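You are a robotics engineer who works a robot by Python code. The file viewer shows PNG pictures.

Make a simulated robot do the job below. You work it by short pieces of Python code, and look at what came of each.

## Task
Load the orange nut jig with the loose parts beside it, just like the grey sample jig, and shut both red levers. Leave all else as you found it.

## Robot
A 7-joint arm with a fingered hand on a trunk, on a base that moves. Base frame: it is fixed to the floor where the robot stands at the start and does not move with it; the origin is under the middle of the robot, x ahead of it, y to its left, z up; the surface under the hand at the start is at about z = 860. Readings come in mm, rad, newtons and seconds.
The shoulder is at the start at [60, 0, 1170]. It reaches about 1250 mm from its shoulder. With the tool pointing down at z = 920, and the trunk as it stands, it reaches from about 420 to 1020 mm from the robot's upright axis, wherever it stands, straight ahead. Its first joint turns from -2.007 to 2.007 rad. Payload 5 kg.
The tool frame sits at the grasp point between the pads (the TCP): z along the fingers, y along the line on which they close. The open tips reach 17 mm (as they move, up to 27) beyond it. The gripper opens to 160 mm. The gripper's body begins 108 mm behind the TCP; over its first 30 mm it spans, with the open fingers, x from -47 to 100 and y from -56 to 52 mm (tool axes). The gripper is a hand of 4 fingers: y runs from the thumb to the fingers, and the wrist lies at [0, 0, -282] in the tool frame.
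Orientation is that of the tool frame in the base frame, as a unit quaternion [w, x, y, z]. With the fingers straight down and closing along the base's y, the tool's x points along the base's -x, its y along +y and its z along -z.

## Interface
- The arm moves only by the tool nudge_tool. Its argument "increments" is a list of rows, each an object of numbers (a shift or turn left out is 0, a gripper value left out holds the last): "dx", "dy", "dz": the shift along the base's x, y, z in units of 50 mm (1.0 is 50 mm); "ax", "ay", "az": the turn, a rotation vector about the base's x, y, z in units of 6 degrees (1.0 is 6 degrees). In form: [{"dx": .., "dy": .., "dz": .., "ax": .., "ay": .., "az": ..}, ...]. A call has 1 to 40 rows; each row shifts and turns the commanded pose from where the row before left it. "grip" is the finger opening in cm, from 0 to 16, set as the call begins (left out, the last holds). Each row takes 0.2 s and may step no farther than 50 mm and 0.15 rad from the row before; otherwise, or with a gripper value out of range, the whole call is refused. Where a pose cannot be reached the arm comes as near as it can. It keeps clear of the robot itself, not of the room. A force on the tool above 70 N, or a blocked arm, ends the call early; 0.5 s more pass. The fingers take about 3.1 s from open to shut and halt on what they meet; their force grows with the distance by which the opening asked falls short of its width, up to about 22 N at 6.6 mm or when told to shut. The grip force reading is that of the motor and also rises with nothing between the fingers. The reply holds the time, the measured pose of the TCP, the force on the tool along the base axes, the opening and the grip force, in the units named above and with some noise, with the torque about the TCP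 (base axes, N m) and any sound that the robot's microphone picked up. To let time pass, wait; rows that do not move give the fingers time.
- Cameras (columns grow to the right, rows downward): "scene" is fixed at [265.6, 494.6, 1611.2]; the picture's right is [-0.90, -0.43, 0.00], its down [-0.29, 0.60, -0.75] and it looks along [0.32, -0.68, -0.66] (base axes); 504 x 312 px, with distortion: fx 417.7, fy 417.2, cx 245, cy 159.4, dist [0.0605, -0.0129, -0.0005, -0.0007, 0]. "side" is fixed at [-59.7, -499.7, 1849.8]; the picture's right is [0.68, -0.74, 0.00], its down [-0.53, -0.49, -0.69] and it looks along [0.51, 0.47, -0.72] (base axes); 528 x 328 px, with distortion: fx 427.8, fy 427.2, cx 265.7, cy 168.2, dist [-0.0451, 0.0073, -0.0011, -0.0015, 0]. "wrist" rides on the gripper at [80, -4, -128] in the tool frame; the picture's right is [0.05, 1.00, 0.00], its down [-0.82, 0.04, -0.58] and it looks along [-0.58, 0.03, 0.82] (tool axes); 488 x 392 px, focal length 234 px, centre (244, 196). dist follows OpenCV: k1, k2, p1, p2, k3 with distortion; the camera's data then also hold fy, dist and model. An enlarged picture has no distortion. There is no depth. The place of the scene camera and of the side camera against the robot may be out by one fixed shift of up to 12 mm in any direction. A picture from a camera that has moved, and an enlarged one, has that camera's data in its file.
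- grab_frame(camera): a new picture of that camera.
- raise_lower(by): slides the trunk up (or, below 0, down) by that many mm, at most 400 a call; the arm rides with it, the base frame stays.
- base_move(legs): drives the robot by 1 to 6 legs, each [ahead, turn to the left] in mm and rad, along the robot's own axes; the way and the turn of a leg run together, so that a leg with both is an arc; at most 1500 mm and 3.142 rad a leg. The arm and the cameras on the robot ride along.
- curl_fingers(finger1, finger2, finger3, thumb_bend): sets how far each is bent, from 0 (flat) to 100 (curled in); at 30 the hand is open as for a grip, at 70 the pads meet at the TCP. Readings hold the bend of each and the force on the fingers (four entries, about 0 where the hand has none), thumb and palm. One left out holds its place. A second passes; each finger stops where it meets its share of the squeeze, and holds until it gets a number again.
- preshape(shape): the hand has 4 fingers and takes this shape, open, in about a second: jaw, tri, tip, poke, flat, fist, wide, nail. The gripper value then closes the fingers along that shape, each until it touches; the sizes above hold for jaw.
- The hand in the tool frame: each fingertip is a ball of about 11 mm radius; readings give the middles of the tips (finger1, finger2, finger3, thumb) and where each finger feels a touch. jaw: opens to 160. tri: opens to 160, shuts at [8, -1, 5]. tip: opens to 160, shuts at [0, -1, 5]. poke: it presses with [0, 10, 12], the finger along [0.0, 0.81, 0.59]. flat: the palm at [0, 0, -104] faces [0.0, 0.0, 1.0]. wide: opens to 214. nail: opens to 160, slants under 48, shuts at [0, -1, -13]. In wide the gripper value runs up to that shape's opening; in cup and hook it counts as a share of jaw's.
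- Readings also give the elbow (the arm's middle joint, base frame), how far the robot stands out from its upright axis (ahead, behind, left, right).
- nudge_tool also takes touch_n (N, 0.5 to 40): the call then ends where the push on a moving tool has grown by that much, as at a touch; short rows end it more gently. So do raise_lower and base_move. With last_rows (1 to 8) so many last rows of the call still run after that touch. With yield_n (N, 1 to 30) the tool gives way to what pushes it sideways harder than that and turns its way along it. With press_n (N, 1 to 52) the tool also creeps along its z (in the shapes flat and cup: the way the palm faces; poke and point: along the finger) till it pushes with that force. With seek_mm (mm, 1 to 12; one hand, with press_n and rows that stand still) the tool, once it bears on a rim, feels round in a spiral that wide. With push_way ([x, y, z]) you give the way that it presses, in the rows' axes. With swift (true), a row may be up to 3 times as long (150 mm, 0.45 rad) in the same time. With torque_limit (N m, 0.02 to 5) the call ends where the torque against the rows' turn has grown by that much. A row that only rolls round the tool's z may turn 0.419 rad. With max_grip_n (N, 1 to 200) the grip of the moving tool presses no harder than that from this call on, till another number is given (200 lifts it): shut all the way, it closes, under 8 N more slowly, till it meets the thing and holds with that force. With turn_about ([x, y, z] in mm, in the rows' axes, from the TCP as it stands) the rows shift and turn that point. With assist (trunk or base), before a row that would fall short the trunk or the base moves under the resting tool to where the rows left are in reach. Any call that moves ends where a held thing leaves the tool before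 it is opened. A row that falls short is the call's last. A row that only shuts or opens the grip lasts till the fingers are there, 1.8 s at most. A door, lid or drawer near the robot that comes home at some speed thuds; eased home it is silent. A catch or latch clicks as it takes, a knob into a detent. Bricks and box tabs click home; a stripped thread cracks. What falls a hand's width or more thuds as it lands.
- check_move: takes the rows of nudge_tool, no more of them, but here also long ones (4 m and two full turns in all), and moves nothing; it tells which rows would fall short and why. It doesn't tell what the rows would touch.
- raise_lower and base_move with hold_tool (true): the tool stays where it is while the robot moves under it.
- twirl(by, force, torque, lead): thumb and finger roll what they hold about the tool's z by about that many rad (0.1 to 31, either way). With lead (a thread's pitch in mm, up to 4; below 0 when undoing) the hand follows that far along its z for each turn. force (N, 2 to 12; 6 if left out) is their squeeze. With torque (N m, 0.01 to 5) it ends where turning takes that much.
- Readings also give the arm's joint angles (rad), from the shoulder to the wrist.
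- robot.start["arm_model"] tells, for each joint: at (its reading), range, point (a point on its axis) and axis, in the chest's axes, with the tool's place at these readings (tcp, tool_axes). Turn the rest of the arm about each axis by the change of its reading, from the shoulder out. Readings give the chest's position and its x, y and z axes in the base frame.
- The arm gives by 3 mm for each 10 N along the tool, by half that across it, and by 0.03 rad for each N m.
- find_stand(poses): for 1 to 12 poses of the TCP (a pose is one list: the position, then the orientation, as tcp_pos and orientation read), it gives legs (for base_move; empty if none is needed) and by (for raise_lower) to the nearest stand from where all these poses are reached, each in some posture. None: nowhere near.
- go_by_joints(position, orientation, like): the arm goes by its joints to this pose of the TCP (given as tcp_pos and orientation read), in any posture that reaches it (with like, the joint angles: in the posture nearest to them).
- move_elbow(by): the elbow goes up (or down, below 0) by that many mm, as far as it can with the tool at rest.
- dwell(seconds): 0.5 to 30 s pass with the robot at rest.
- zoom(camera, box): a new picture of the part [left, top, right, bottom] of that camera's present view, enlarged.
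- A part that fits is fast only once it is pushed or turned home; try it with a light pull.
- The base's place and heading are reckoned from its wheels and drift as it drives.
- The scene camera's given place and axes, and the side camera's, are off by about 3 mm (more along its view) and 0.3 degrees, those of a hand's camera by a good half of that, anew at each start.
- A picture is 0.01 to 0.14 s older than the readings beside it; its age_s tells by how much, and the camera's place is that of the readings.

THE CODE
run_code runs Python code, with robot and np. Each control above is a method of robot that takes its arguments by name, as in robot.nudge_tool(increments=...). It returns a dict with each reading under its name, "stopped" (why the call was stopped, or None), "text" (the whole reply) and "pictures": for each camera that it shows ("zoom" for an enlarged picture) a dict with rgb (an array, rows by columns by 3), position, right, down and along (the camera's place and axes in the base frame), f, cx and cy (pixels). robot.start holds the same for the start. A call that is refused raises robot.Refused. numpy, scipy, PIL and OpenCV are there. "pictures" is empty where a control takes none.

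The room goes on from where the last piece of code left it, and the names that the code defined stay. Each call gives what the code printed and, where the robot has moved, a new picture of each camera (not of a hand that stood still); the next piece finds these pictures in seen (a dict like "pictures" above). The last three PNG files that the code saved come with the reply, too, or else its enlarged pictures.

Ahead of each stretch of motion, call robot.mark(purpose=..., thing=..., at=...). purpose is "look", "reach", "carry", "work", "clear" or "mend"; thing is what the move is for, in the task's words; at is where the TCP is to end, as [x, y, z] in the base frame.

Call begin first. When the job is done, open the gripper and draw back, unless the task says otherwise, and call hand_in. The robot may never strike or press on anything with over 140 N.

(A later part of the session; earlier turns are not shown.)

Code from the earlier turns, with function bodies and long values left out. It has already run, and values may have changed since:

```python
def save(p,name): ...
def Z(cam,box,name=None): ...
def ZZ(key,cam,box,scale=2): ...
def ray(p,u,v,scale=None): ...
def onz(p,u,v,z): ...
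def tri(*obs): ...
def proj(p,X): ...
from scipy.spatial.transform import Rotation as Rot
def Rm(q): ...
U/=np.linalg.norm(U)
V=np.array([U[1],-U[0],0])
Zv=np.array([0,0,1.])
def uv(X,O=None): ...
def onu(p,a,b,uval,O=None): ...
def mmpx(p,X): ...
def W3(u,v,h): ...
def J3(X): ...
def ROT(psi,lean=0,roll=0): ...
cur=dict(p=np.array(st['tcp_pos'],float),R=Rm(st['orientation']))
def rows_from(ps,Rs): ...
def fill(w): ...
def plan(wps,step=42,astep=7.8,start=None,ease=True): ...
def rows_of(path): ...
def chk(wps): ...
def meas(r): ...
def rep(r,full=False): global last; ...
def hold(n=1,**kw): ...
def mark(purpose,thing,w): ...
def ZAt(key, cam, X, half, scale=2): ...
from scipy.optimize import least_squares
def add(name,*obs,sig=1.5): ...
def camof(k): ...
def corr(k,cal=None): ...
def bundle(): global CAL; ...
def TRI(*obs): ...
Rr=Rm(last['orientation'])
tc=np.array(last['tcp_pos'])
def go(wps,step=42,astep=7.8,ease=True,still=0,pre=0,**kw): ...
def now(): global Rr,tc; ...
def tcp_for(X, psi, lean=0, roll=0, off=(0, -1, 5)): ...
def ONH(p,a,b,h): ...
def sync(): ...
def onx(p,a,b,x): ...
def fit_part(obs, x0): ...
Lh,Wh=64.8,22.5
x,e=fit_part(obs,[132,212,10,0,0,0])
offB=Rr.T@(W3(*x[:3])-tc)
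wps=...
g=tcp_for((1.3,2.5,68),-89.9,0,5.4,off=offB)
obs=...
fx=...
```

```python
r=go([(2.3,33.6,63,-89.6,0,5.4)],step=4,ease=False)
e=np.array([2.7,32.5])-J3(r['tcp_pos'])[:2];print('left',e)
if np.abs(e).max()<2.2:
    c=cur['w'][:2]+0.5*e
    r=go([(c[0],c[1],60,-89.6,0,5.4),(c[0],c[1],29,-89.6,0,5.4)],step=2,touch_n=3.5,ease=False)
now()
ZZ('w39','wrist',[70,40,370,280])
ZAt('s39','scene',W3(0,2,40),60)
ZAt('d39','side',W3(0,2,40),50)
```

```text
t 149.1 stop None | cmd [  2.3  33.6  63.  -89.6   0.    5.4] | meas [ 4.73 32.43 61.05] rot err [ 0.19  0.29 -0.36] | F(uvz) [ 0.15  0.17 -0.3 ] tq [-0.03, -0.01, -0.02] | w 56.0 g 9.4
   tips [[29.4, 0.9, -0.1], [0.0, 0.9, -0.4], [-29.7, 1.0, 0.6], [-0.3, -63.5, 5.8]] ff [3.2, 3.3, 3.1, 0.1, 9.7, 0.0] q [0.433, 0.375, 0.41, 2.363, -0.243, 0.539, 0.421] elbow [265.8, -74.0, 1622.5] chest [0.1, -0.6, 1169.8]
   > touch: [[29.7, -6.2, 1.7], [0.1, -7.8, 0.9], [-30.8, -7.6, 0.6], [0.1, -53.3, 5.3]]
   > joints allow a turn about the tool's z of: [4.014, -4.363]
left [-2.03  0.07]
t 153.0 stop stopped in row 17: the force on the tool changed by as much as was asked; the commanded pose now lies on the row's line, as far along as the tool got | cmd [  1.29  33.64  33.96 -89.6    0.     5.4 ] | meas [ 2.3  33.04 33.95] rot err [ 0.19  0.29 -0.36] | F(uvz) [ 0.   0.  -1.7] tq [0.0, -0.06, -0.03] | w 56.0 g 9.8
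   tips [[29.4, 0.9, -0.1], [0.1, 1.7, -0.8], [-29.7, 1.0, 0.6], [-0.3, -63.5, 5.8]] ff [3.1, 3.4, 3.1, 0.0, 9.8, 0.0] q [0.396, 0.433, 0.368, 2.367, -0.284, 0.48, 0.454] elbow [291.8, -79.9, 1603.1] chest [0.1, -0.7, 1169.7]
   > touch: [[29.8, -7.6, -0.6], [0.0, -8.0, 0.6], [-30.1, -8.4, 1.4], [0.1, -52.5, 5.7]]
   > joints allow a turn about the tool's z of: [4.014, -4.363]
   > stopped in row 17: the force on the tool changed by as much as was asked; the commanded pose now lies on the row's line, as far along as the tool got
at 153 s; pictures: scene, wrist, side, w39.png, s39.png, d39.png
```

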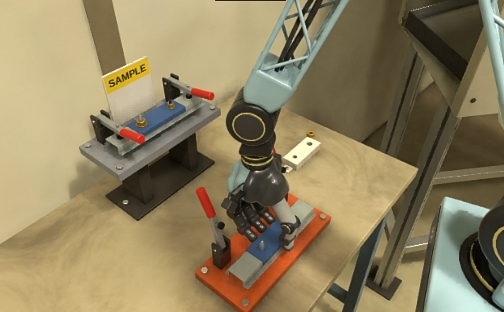

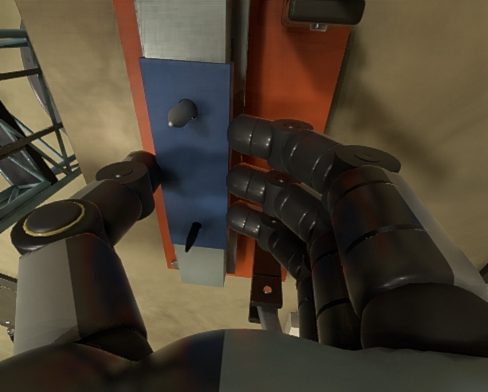

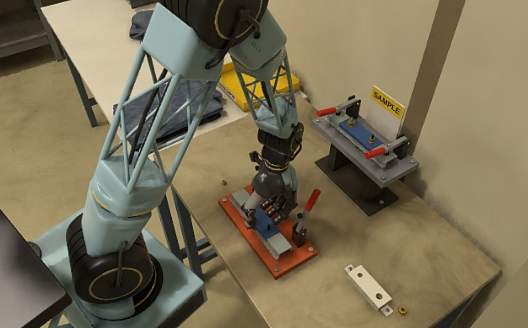

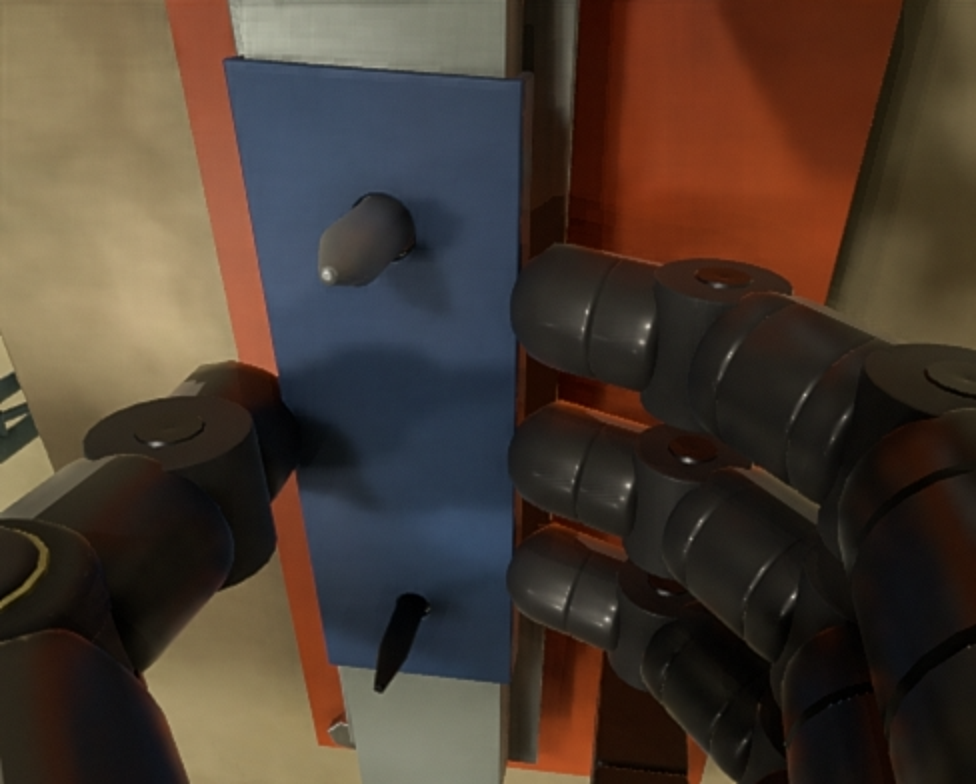

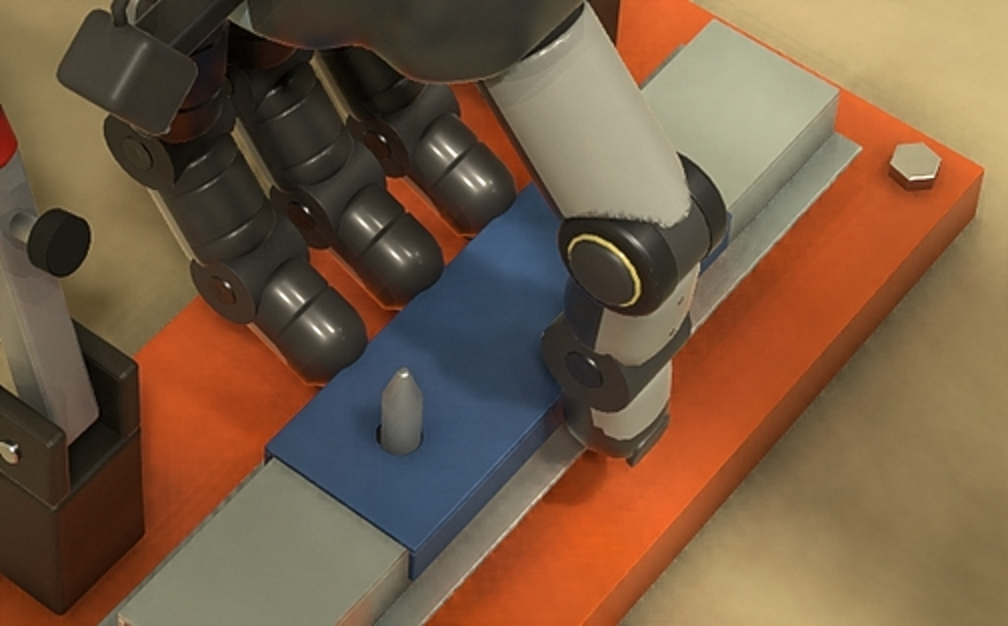

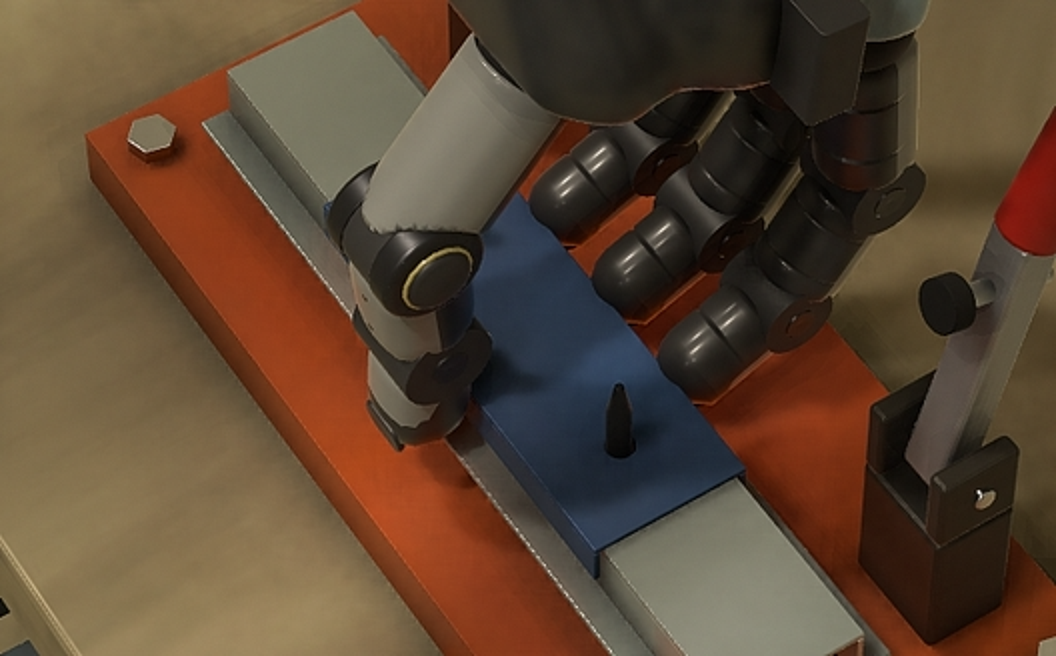

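```python
nS=ONH('d_nut',527,274,-12);print('nutS',nS,ONH('d13',160,42,-12))
mark('clear','blue plate',(1,36,130))
r=go([(1.3,35,60,-89.6,0,5),(2,34,135,-90,0,1)],pre=4,step=28,grip=11.5)
mark('reach','small nut',(nS[0],nS[1],-18))
r=robot.preshape(shape='nail');rep(r)
r=go([(8,30,190,-90),(60,20,228,-90),(140,10,228,-90),(205,6.5,170,-90),(nS[0],nS[1]+1,90,-90),(nS[0],nS[1]+1,20,-90)],grip=2.7,step=30)
now()
ZZ('w40','wrist',[130,90,350,266])
ZAt('s40','scene',tc+[0,0,0],60)
ZAt('d40','side',tc+[0,0,0],40)
```

```text
nutS [212.64   6.56 -12.  ] [212.94   6.58 -12.  ]
t 156.9 stop None | cmd [  2.  34. 135. -90.   0.   1.] | meas [  3.01  32.55 135.25] rot err [0.07 0.11 0.07] | F(uvz) [-0.49 -0.29 -0.4 ] tq [0.02, 0.01, 0.02] | w 118.1 g 0.1
   tips [[29.8, 68.3, 7.8], [-0.6, 68.3, 6.3], [-29.5, 68.5, 7.3], [-0.2, -75.5, 4.1]] ff [0.0, 0.1, 0.1, 0.0, 0.0, 0.0] q [0.48, 0.185, 0.454, 2.377, -0.131, 0.618, 0.325] elbow [183.3, -42.6, 1656.5] chest [-0.1, -0.7, 1169.8]
   > joints allow a turn about the tool's z of: [2.793, -4.363]
t 157.8 stop None | cmd [  2.  34. 135. -90.   0.   1.] | meas [  2.37  32.09 133.85] rot err [0.07 0.11 0.07] | F(uvz) [-0.17 -0.27  0.  ] tq [0.02, -0.02, -0.03] | w 160.0 g 0.1
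   tips [[29.5, 123.0, -13.3], [-0.5, 90.2, 6.1], [-29.5, 123.1, -13.5], [-0.2, -90.9, 4.9]] ff [0.0, 0.1, 0.0, 0.1, 0.1, 0.0] q [0.478, 0.187, 0.454, 2.377, -0.131, 0.618, 0.325] elbow [185.3, -44.2, 1651.8] chest [0.0, -0.7, 1169.8]
t 161.7 stop None | cmd [212.64   7.56  20.   -90.     0.     0.  ] | meas [211.78   5.6   20.35] rot err [ 0.25  0.05 -0.02] | F(uvz) [0.22 0.05 1.  ] tq [0.0, -0.02, 0.0] | w 26.9 g 0.0
   tips [[30.3, 124.0, -13.7], [0.2, 23.8, -11.9], [-29.8, 125.0, -14.4], [-0.5, -26.0, -14.0]] ff [0.0, 0.1, 0.0, 0.1, 0.1, 0.0] q [-0.019, 0.513, 0.44, 2.283, -0.511, 0.438, 1.126] elbow [339.4, 21.9, 1585.8] chest [-0.4, 0.5, 1169.3]
   > joints allow a turn about the tool's z of: [3.491, -4.712]
at 162 s; pictures: scene, wrist, side, w40.png, s40.png, d40.png
```

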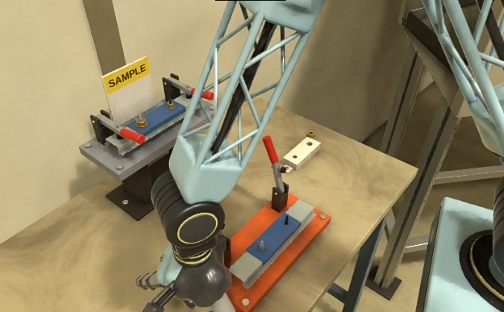

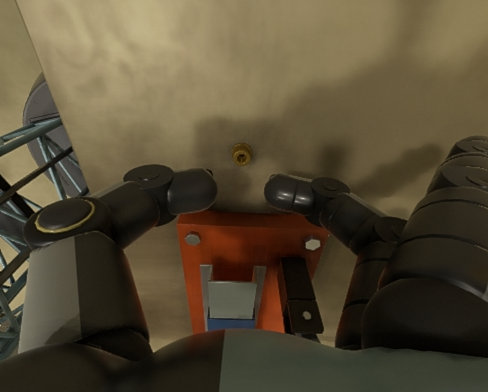

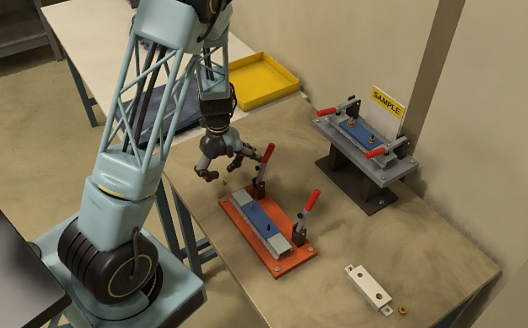

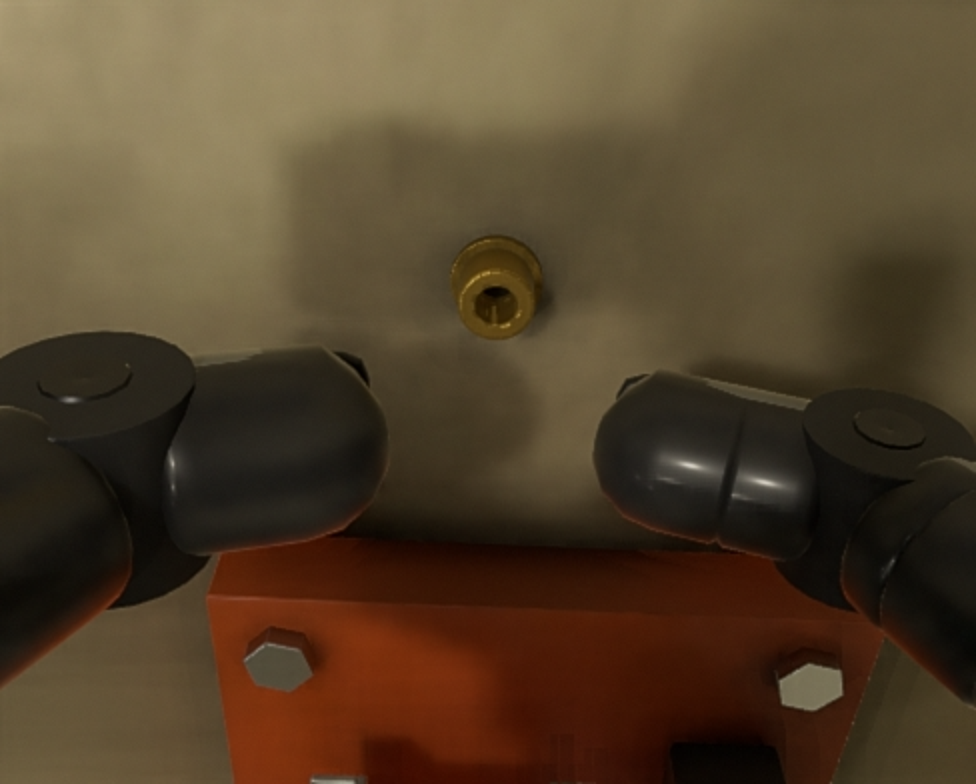

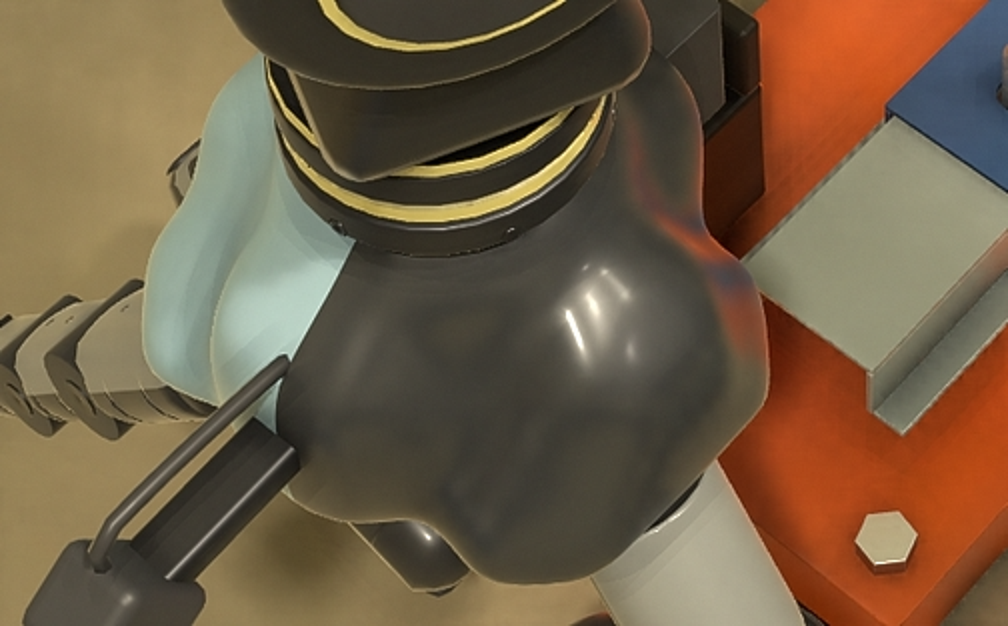

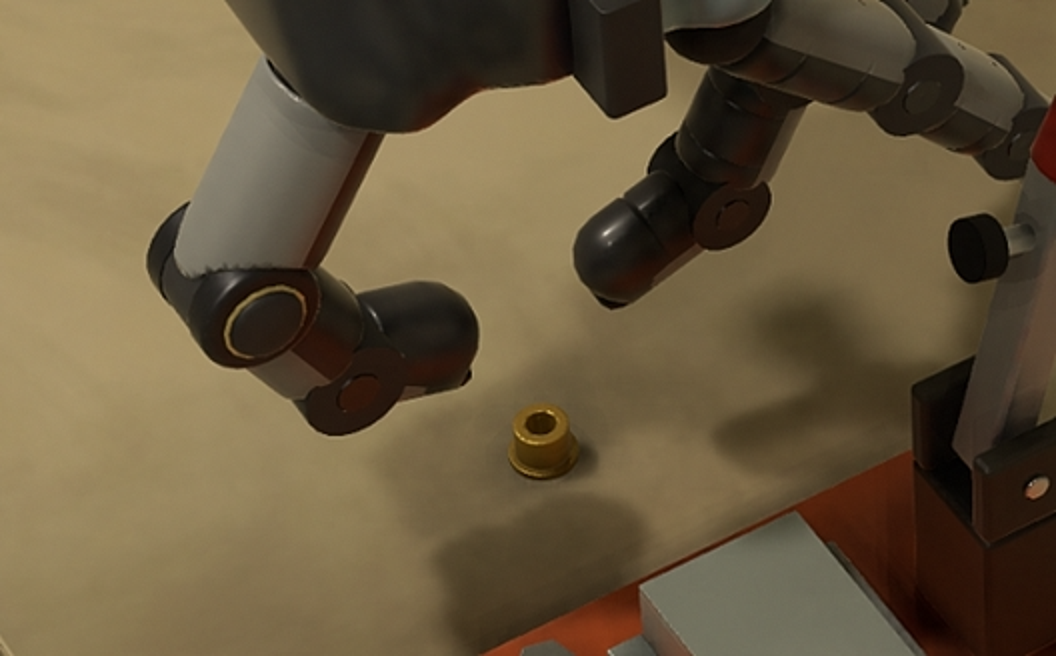

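```python
print(TRI(('w40',497,304),('d40',540,423)),ONH('w40',497,304,-11.5),ONH('d40',540,423,-11.5),ONH('w40',497,277,-20.5))
n=TRI(('w40',497,304),('d40',540,423))[0];print(Rr.T@(W3(*n)-tc))
r=go([(n[0],n[1]+1.2,5,-90),(n[0],n[1]+1.2,-18,-90)],step=10)
now();ZZ('w41','wrist',[170,130,310,242])
print(Rr.T@(W3(*n)-tc),proj(corr('w41'),W3(*n)))
ZAt('d41','side',tc+[0,0,10],25)
```

```text
(array([212.44,   6.4 , -11.54]), [0.2, 0.2]) [212.4    6.59 -11.5 ] [212.44   6.18 -11.5 ] [213.18   6.5  -20.5 ]
[ 0.64  0.94 31.89]
t 163.3 stop None | cmd [212.44   7.6  -18.   -90.     0.     0.  ] | meas [213.14   6.91 -17.45] rot err [ 0.09  0.07 -0.02] | F(uvz) [ 0.41 -0.41  0.  ] tq [0.0, -0.02, -0.06] | w 26.9 g 0.1
   tips [[30.3, 124.0, -13.7], [0.2, 23.8, -11.9], [-29.8, 125.0, -14.4], [-0.5, -26.0, -14.0]] ff [0.1, 0.1, 0.0, 0.2, 0.0, 0.1] q [-0.091, 0.583, 0.356, 2.278, -0.567, 0.363, 1.176] elbow [364.6, 42.2, 1562.8] chest [-0.3, 0.5, 1169.2]
   > joints allow a turn about the tool's z of: [3.491, -4.712]
[-0.69 -0.52 -5.9 ] [492.31 397.61]
at 163 s; pictures: scene, wrist, side, w41.png, d41.png
```

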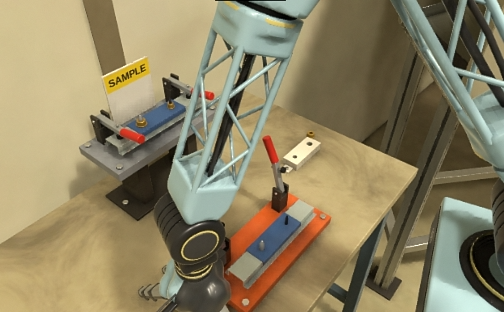

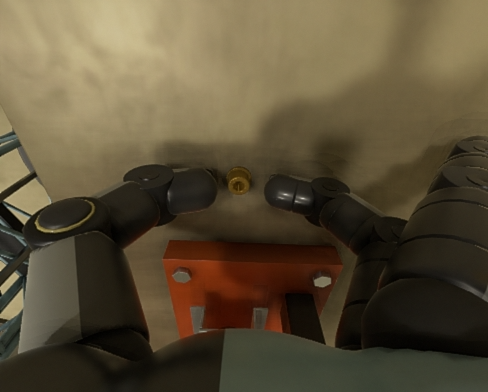

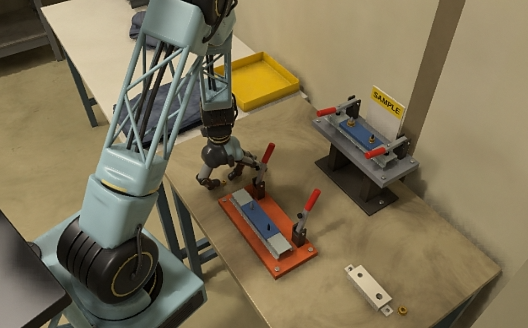

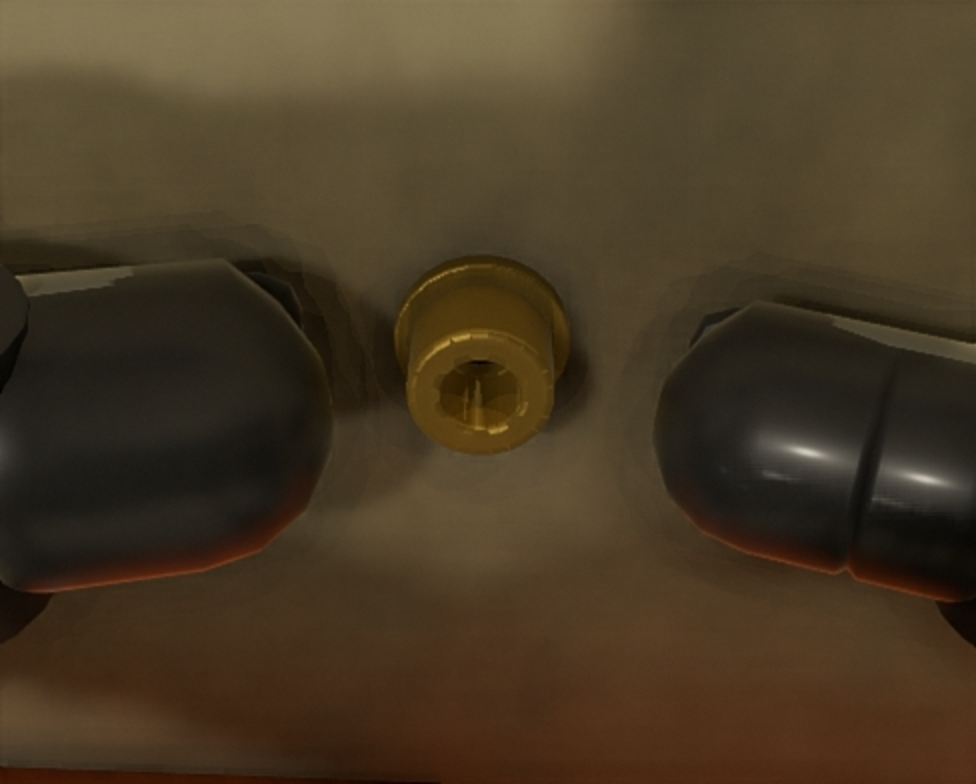

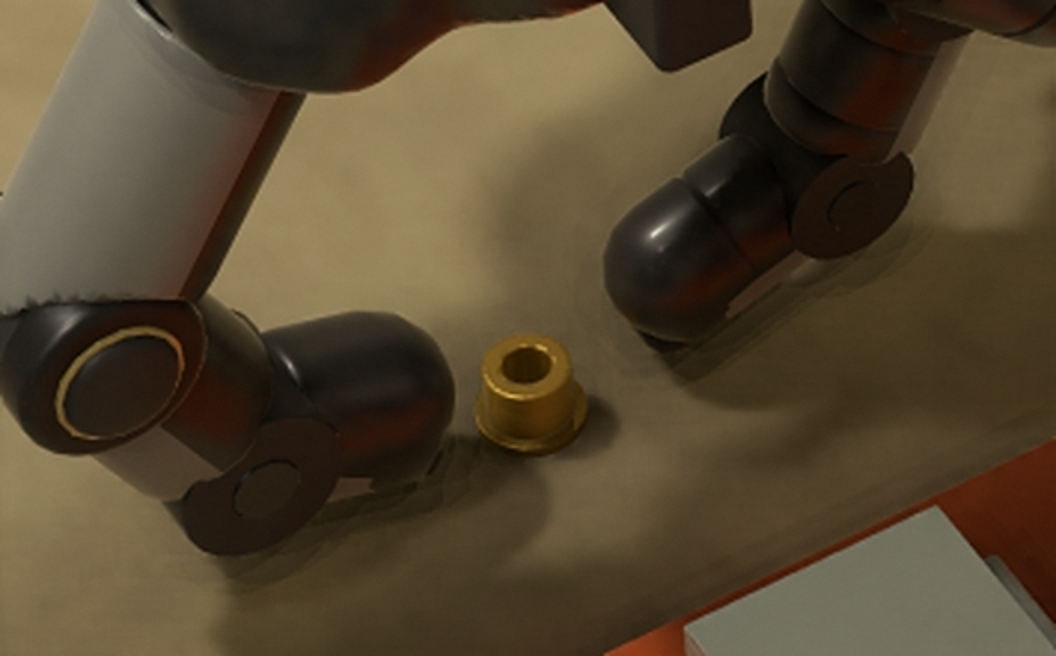

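```python
r=go([(n[0]-0.3,n[1]+0.1,-21.5,-90)],ease=False,still=8,press_n=3)
now();ZZ('w42','wrist',[170,130,310,242])
r=hold(9,grip=0,max_grip_n=5,press_n=3)
now();ZZ('w43','wrist',[170,130,310,242]);ZAt('d43','side',tc+[0,0,10],25)
```

```text
t 165.3 stop None | cmd [214.08   6.15 -23.35 -90.     0.     0.  ] | meas [214.08   6.15 -23.35] rot err [ 0.09  0.07 -0.18] | F(uvz) [-1.62  0.51  2.7 ] tq [-0.01, 0.0, 0.0] | w 27.3 g 0.0
   tips [[30.3, 124.0, -13.7], [0.2, 23.8, -11.9], [-29.8, 125.0, -14.4], [-0.5, -26.0, -14.0]] ff [0.0, 2.5, 0.1, 0.0, 0.5, 0.0] q [-0.106, 0.593, 0.339, 2.279, -0.576, 0.347, 1.187] elbow [369.4, 47.3, 1560.4] chest [-0.3, 0.4, 1169.2]
   > mean force: [0.04, -0.42, 1.98]
   > touch: [-, [0.1, 17.7, -2.5], -, [0.2, -25.8, -2.7]]
   > joints allow a turn about the tool's z of: [3.491, -4.712]
t 167.6 stop None | cmd [213.75   8.09 -22.05 -90.     0.     0.  ] | meas [213.75   8.09 -22.05] rot err [-1.22  0.07  0.07] | F(uvz) [-0.31  2.86  5.7 ] tq [-0.2, -0.68, -0.04] | w 9.1 g 4.8
   tips [[30.0, 114.0, -6.2], [-0.4, 13.1, -11.4], [-29.9, 113.4, -5.6], [0.3, -19.1, -13.6]] ff [3.2, 3.5, 3.0, 0.0, 3.6, 0.1] q [-0.133, 0.583, 0.312, 2.288, -0.593, 0.328, 1.21] elbow [364.0, 54.5, 1564.0] chest [-0.4, 0.4, 1169.3]
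   > mean force: [0.73, -0.25, 3.48]
   > touch: [[29.9, 113.9, 2.0], [-2.2, 5.4, -8.2], [-30.4, 112.0, 3.8], [-1.4, -7.2, -10.8]]
   > joints allow a turn about the tool's z of: [3.491, -4.712]
at 168 s; pictures: scene, wrist, side, w42.png, w43.png, d43.png
```

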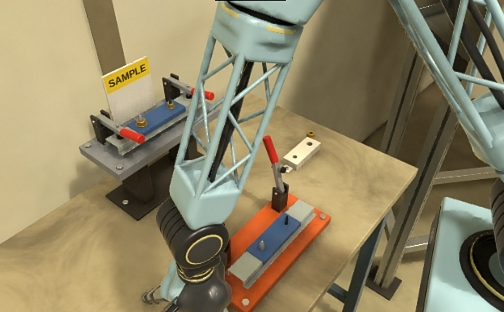

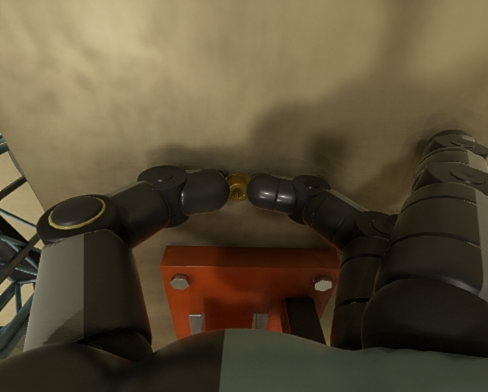

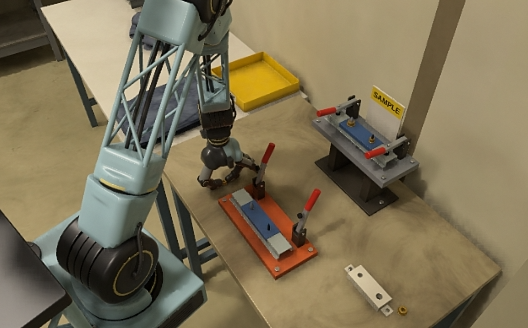

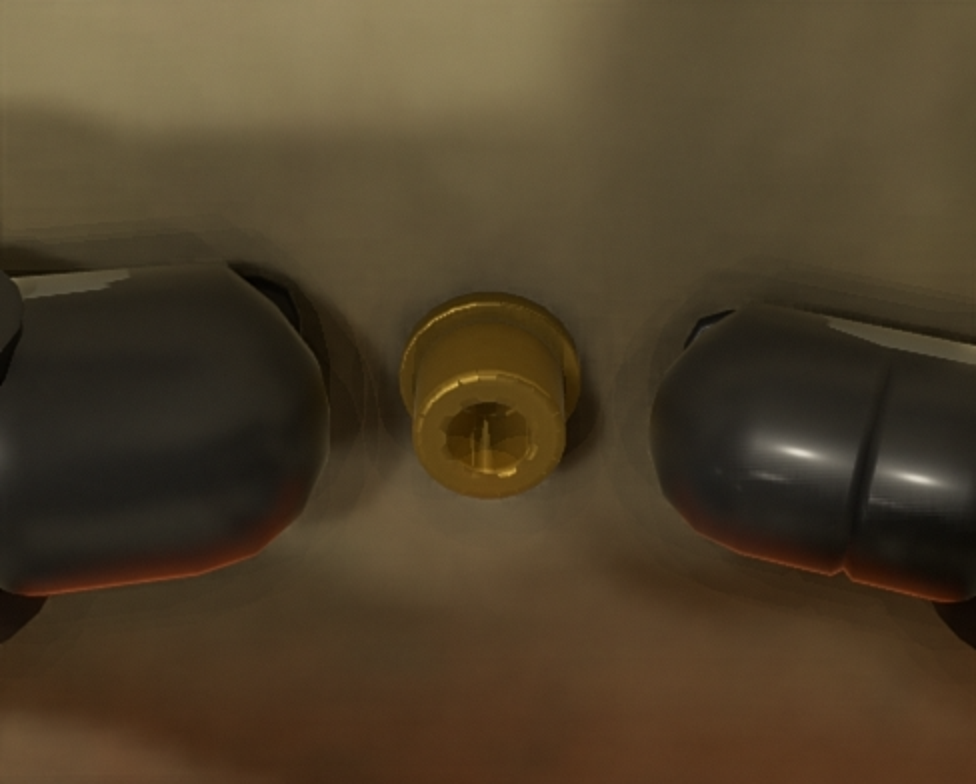

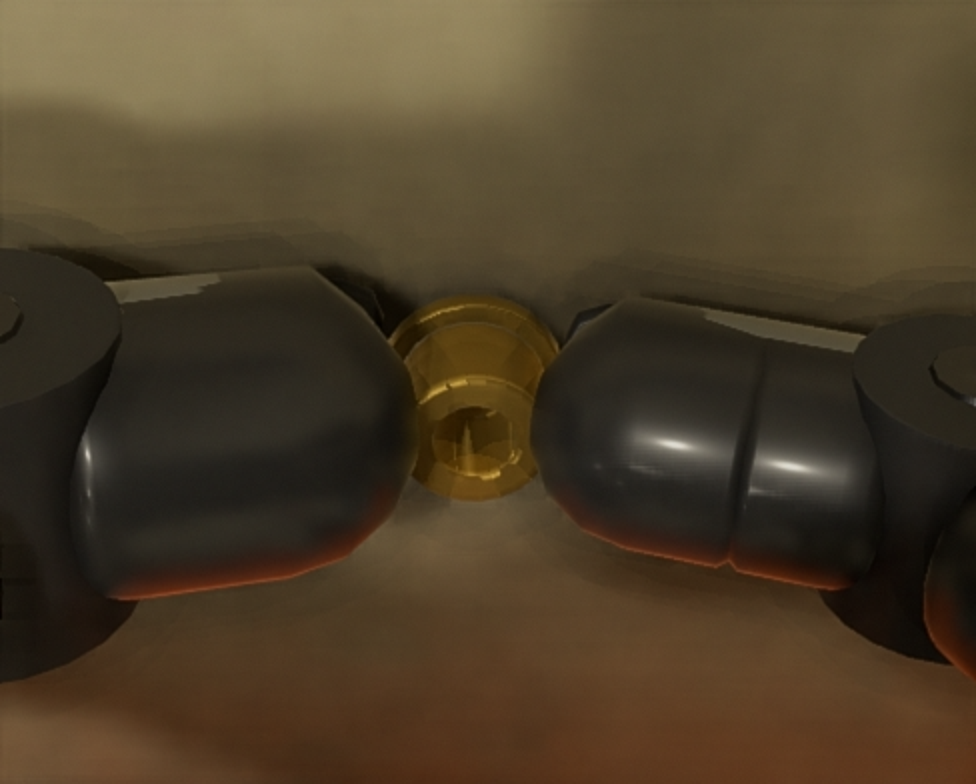

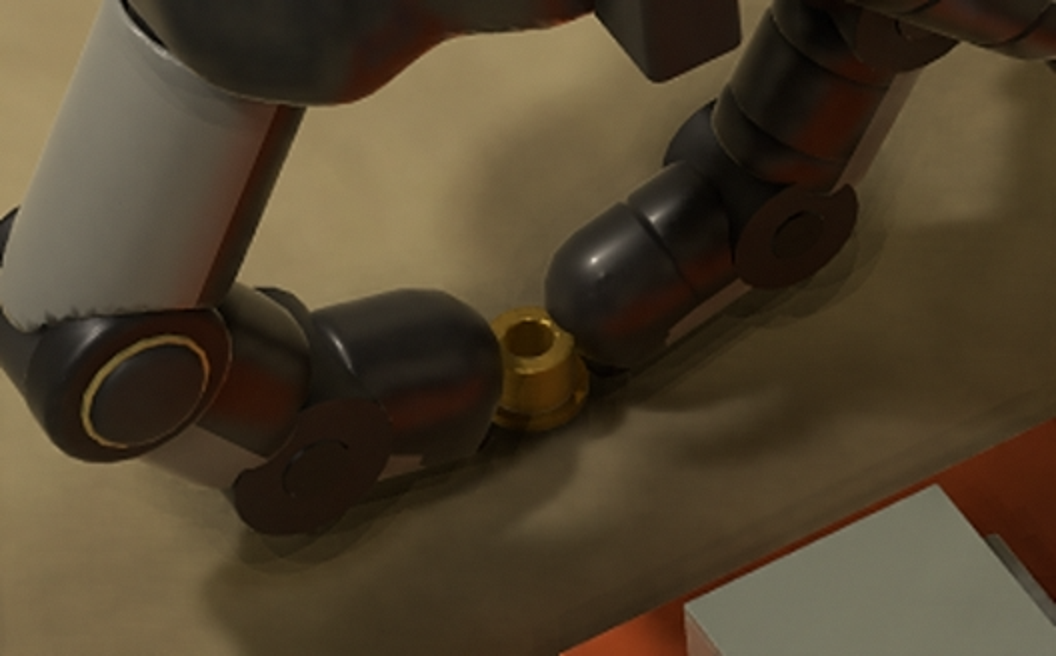

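```python
mark('carry','small nut',(-41,2.5,36))
c=cur['w'].copy();c[:2]=[212.3,6.7];cur['w']=c.copy();cur['w'][2]=-23.2
r=go([(c[0],c[1],-12,-90)],step=2,ease=False)
if not r['stopped']: r=go([(c[0],c[1],8,-90)],step=7,ease=False)
now();ZZ('w44','wrist',[170,130,310,242]);ZAt('d44','side',tc+[0,0,10],25)
```

```text
t 169.3 stop None | cmd [212.3   6.7 -12.  -90.    0.    0. ] | meas [213.01   5.6  -12.35] rot err [-0.5  -0.1   0.07] | F(uvz) [ 0.27 -0.58  1.1 ] tq [-0.08, -0.16, -0.01] | w 9.1 g 3.9
   tips [[30.2, 104.2, 0.4], [-0.4, 13.1, -11.4], [-30.1, 102.4, 0.6], [0.3, -19.1, -13.6]] ff [0.4, 3.5, 1.1, 0.0, 3.6, 0.1] q [-0.099, 0.569, 0.349, 2.286, -0.565, 0.36, 1.178] elbow [362.0, 44.0, 1571.7] chest [-0.3, 0.3, 1169.2]
   > touch: [[29.8, 104.6, 10.3], [-2.2, 5.1, -9.5], [-30.8, 102.2, 9.7], [-1.6, -8.4, -10.7]]
   > joints allow a turn about the tool's z of: [3.491, -4.712]
t 170.3 stop None | cmd [212.3   6.7   8.  -90.    0.    0. ] | meas [212.75   6.18   8.25] rot err [-0.16  0.02 -0.02] | F(uvz) [ 0.39 -0.92  0.2 ] tq [0.03, 0.0, -0.04] | w 9.2 g 3.0
   tips [[29.3, 109.0, -2.8], [-0.1, 13.5, -12.1], [-30.2, 110.0, -4.1], [0.3, -19.1, -13.6]] ff [0.0, 2.5, 0.1, 0.0, 2.5, 0.1] q [-0.059, 0.531, 0.396, 2.286, -0.524, 0.403, 1.14] elbow [345.9, 33.2, 1577.7] chest [-0.5, 0.4, 1169.2]
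   > touch: [-, [-2.2, 4.5, -8.1], -, [-0.8, -8.4, -12.1]]
   > joints allow a turn about the tool's z of: [3.491, -4.712]
at 170 s; pictures: scene, wrist, side, w44.png, d44.png
```

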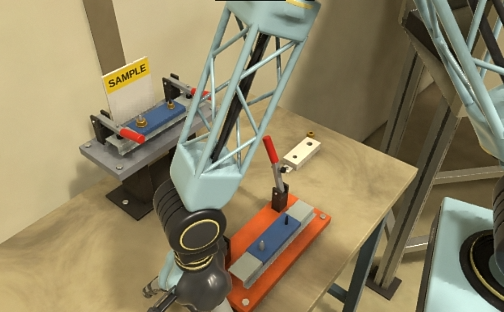

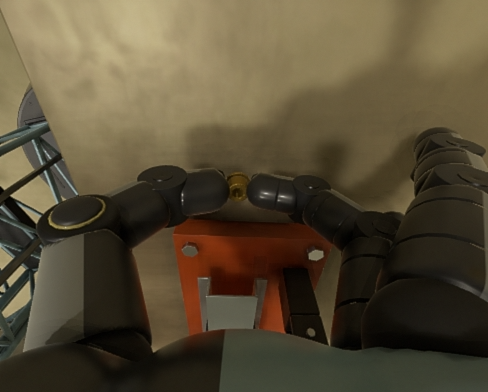

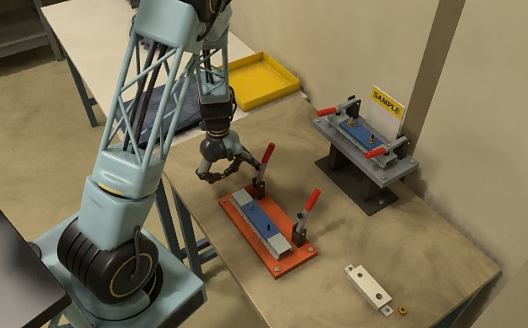

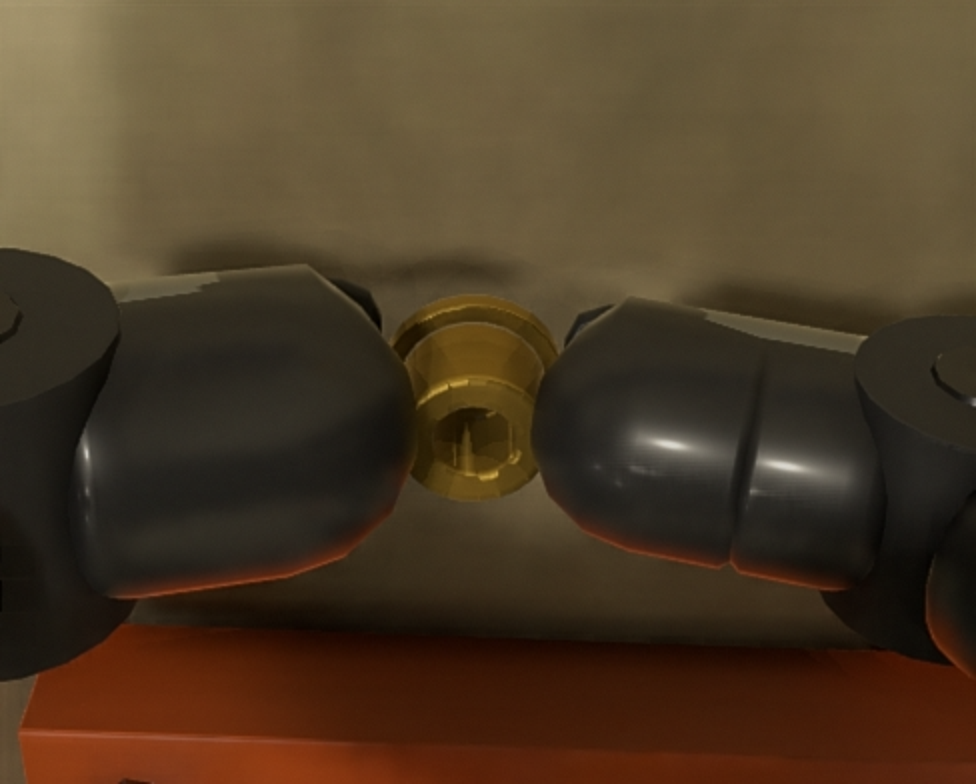

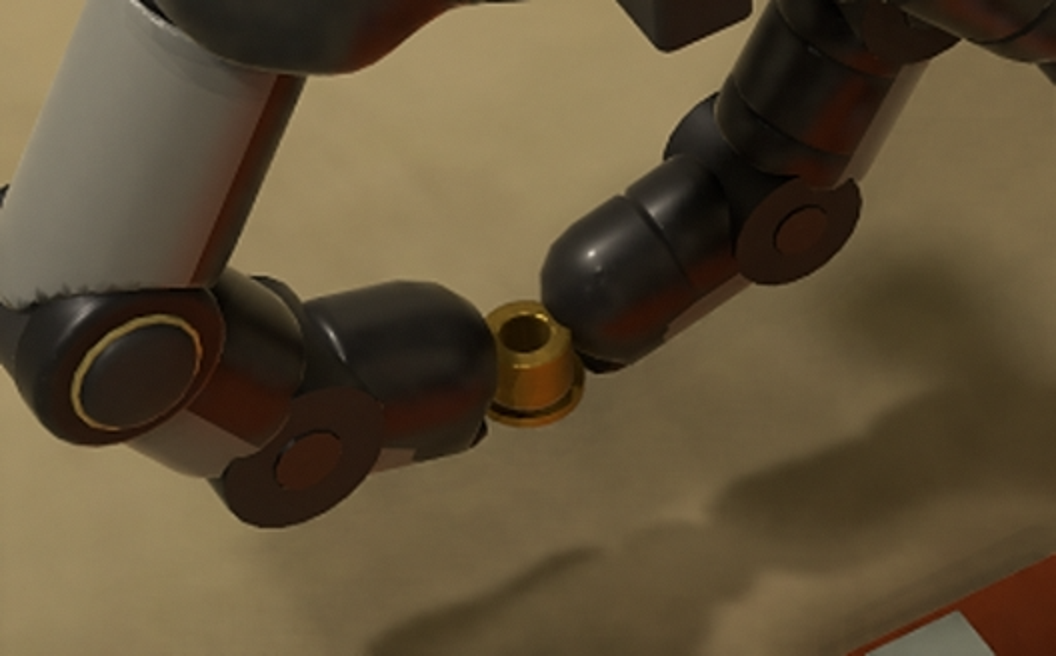

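```python
n,e=TRI(('w44',473,441),('d44',526,333));offN=Rr.T@(W3(*n)-tc);print(n,e,offN)
g=tcp_for((-40.8,2.5,77),-72,0,0,off=offN);print(g)
r=go([(211,6,90,-90),(203,7,175,-90),(150,8,232,-90),(50,6,234,-88),(-15,4,215,-80),(g[0],g[1]+1,160,-73),(g[0],g[1]+1.2,110,-72),(g[0],g[1]+1.2,g[2],-72)],step=27)
now();ZZ('w45','wrist',[170,110,310,222]);ZAt('d45','side',tc+[0,0,-5],25);ZAt('s45','scene',tc+[0,0,-5],32)
```

```text
[211.82   3.93  19.29] [0.88, 0.88] [ -0.92  -2.22 -11.05]
[-39.24   4.32  65.95 -72.     0.     0.  ]
t 175.4 stop None | cmd [-39.24   5.52  65.95 -72.     0.     0.  ] | meas [-37.26   5.92  64.45] rot err [ 0.4   0.22 -0.23] | F(uvz) [-0.46  0.22  0.3 ] tq [-0.01, 0.02, 0.02] | w 7.4 g 3.0
   tips [[29.8, 102.3, 1.3], [-0.4, 13.2, -12.6], [-30.4, 102.7, 0.5], [-0.4, -18.2, -14.0]] ff [0.0, 3.5, 0.1, 0.0, 3.6, 0.0] q [0.464, 0.279, 0.346, 2.492, -0.232, 0.401, 0.021] elbow [225.2, -66.9, 1637.5] chest [-0.3, 0.4, 1169.0]
   > touch: [-, [-1.9, 4.5, -11.2], -, [-1.0, -8.6, -11.1]]
   > joints allow a turn about the tool's z of: [4.363, -4.014]
at 175 s; pictures: scene, wrist, side, w45.png, d45.png, s45.png
```

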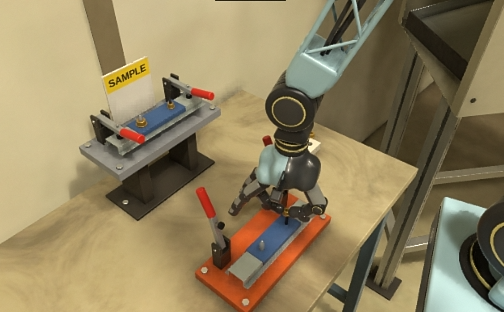

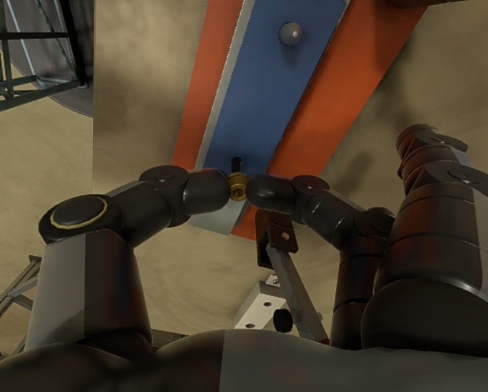

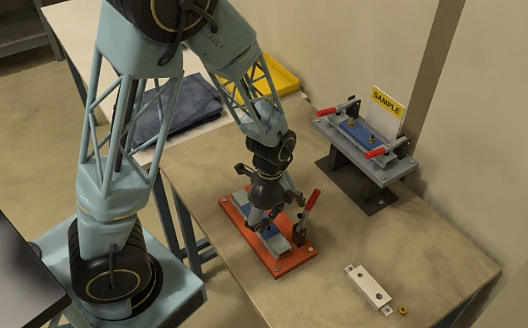

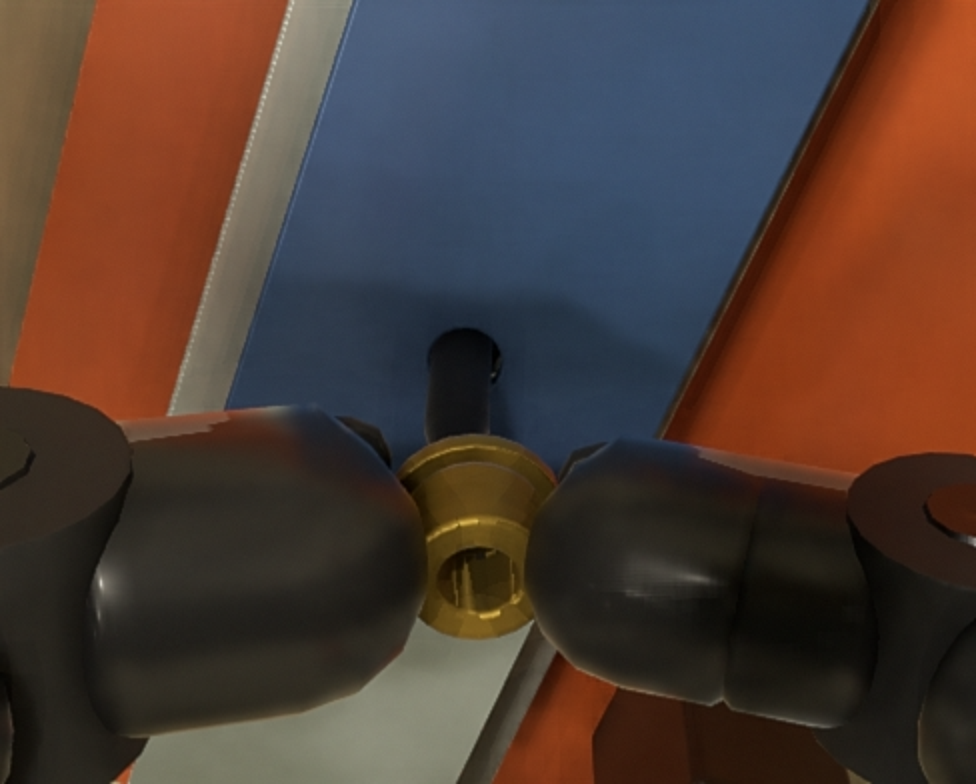

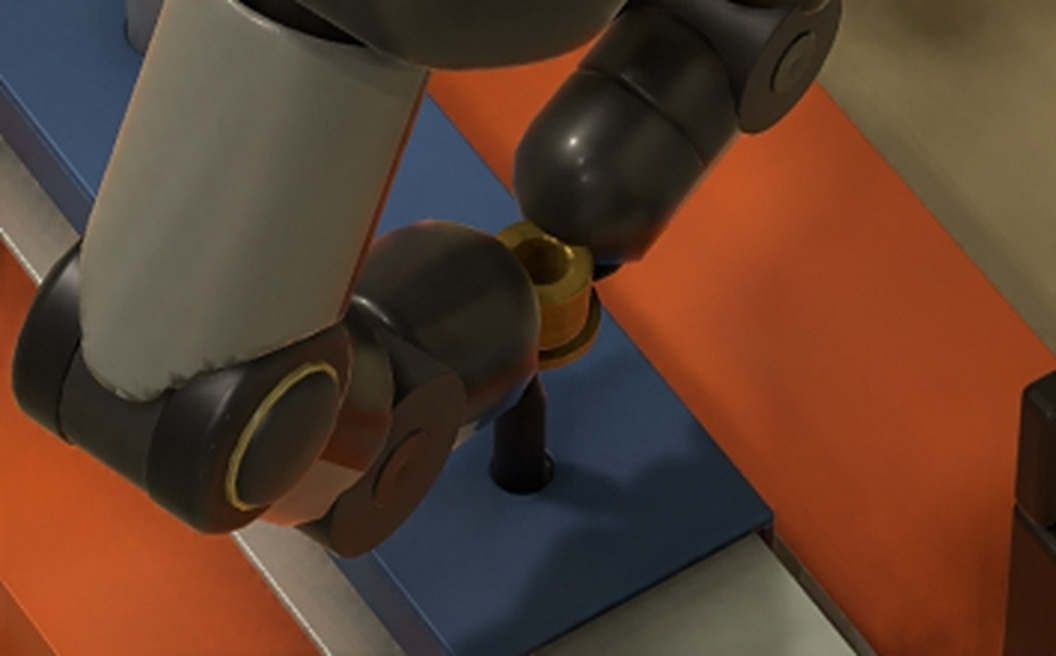

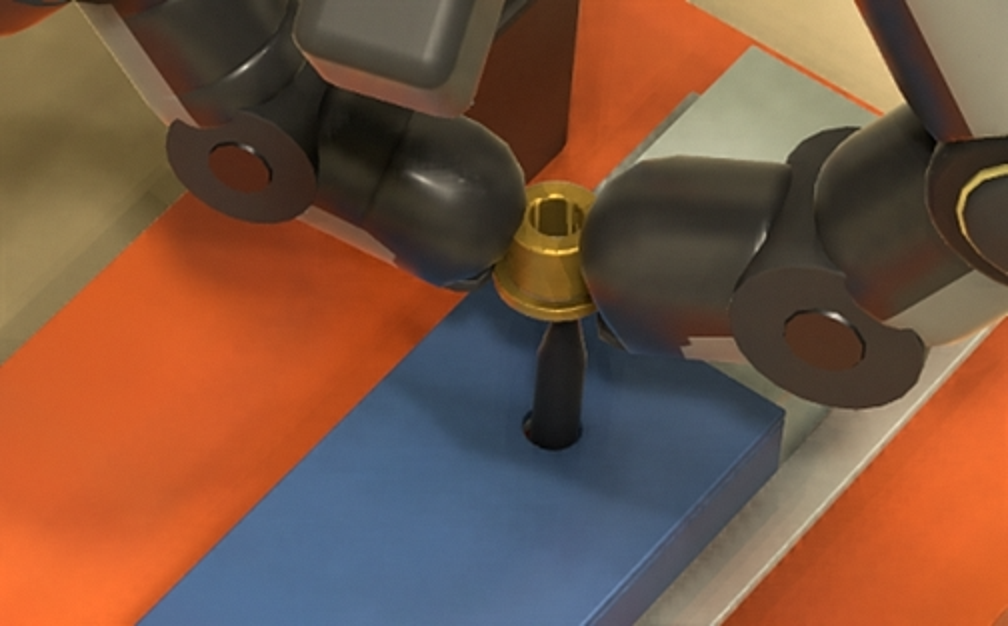

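```python
print('nut top',TRI(('d45',548,260),('s45',553,214)),TRI(('w45',478,581),('d45',548,260),('s45',553,214)))
print('nut flange',TRI(('d45',545,318),('s45',549,273)))
print('pin base',TRI(('d45',520,470),('s45',555.5,428)),TRI(('w45',461,361),('d45',520,470),('s45',555.5,428)))
print('pin cone',TRI(('d45',521,405),('s45',561.5,356)))
for k in ('d45','s45','w45'): print(k,proj(corr(k),W3(-40.8,2.5,36)),proj(corr(k),W3(-40.8,2.5,50)),proj(corr(k),W3(-40.8,2.5,61)),proj(corr(k),W3(-40.8,2.5,75.5)))
```

```text
nut top (array([-40.74,   6.72,  76.3 ]), [0.1, 0.1]) (array([-40.53,   6.19,  76.15]), [1.12, 0.68, 0.46])
nut flange (array([-40.74,   6.42,  64.78]), [0.06, 0.06])
pin base (array([-40.7 ,   2.99,  35.63]), [0.01, 0.01]) (array([-40.46,   2.76,  35.49]), [0.64, 0.34, 0.34])
pin cone (array([-40.99,   3.1 ,  49.89]), [0.26, 0.26])
d45 [517.4  470.63] [517.98 404.21] [518.45 351.17] [519.07 280.08]
s45 [559.26 427.22] [566.07 359.56] [571.52 305.38] [578.85 232.54]
w45 [460.71 370.11] [456.54 433.61] [452.83 490.08] [447.24 575.34]
at 175 s; pictures: none, as the robot has not moved
```

```python
r=go([(-38.6,2.2,62.5,-72)],step=2.5,ease=False)
now();ZZ('w46','wrist',[170,110,310,222]);ZAt('d46','side',tc+[0,0,-5],25);ZAt('s46','scene',tc+[0,0,-5],32)
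for k in ('d46','s46','w46'): print(k,proj(corr(k),W3(-40.8,3,36)),proj(corr(k),W3(-40.8,3,61)),proj(corr(k),W3(-40.8,3,J3(tc)[2]+11.8)))
```

```text
t 176.3 stop None | cmd [-38.6   2.2  62.5 -72.    0.    0. ] | meas [-37.22   3.23  61.55] rot err [ 0.36  0.07 -0.23] | F(uvz) [ 0.51  0.39 -0.4 ] tq [0.02, 0.02, -0.01] | w 7.8 g 2.9
   tips [[30.4, 110.8, -4.1], [-0.4, 13.2, -12.6], [-29.5, 110.2, -3.6], [-0.4, -18.2, -14.0]] ff [0.0, 3.3, 0.0, 0.0, 3.3, 0.1] q [0.456, 0.284, 0.339, 2.499, -0.239, 0.389, 0.03] elbow [223.2, -66.2, 1639.7] chest [-0.2, 0.4, 1169.0]
   > touch: [-, [-2.8, 4.6, -11.0], -, [-1.1, -8.4, -11.7]]
   > joints allow a turn about the tool's z of: [4.363, -4.014]
d46 [542.33 447.44] [543.43 327.97] [543.99 267.48]
s46 [539.74 394.16] [551.91 272.56] [558.1  210.72]
w46 [496.65 397.05] [493.25 523.45] [491.2  599.32]
at 176 s; pictures: scene, wrist, side, w46.png, d46.png, s46.png
```

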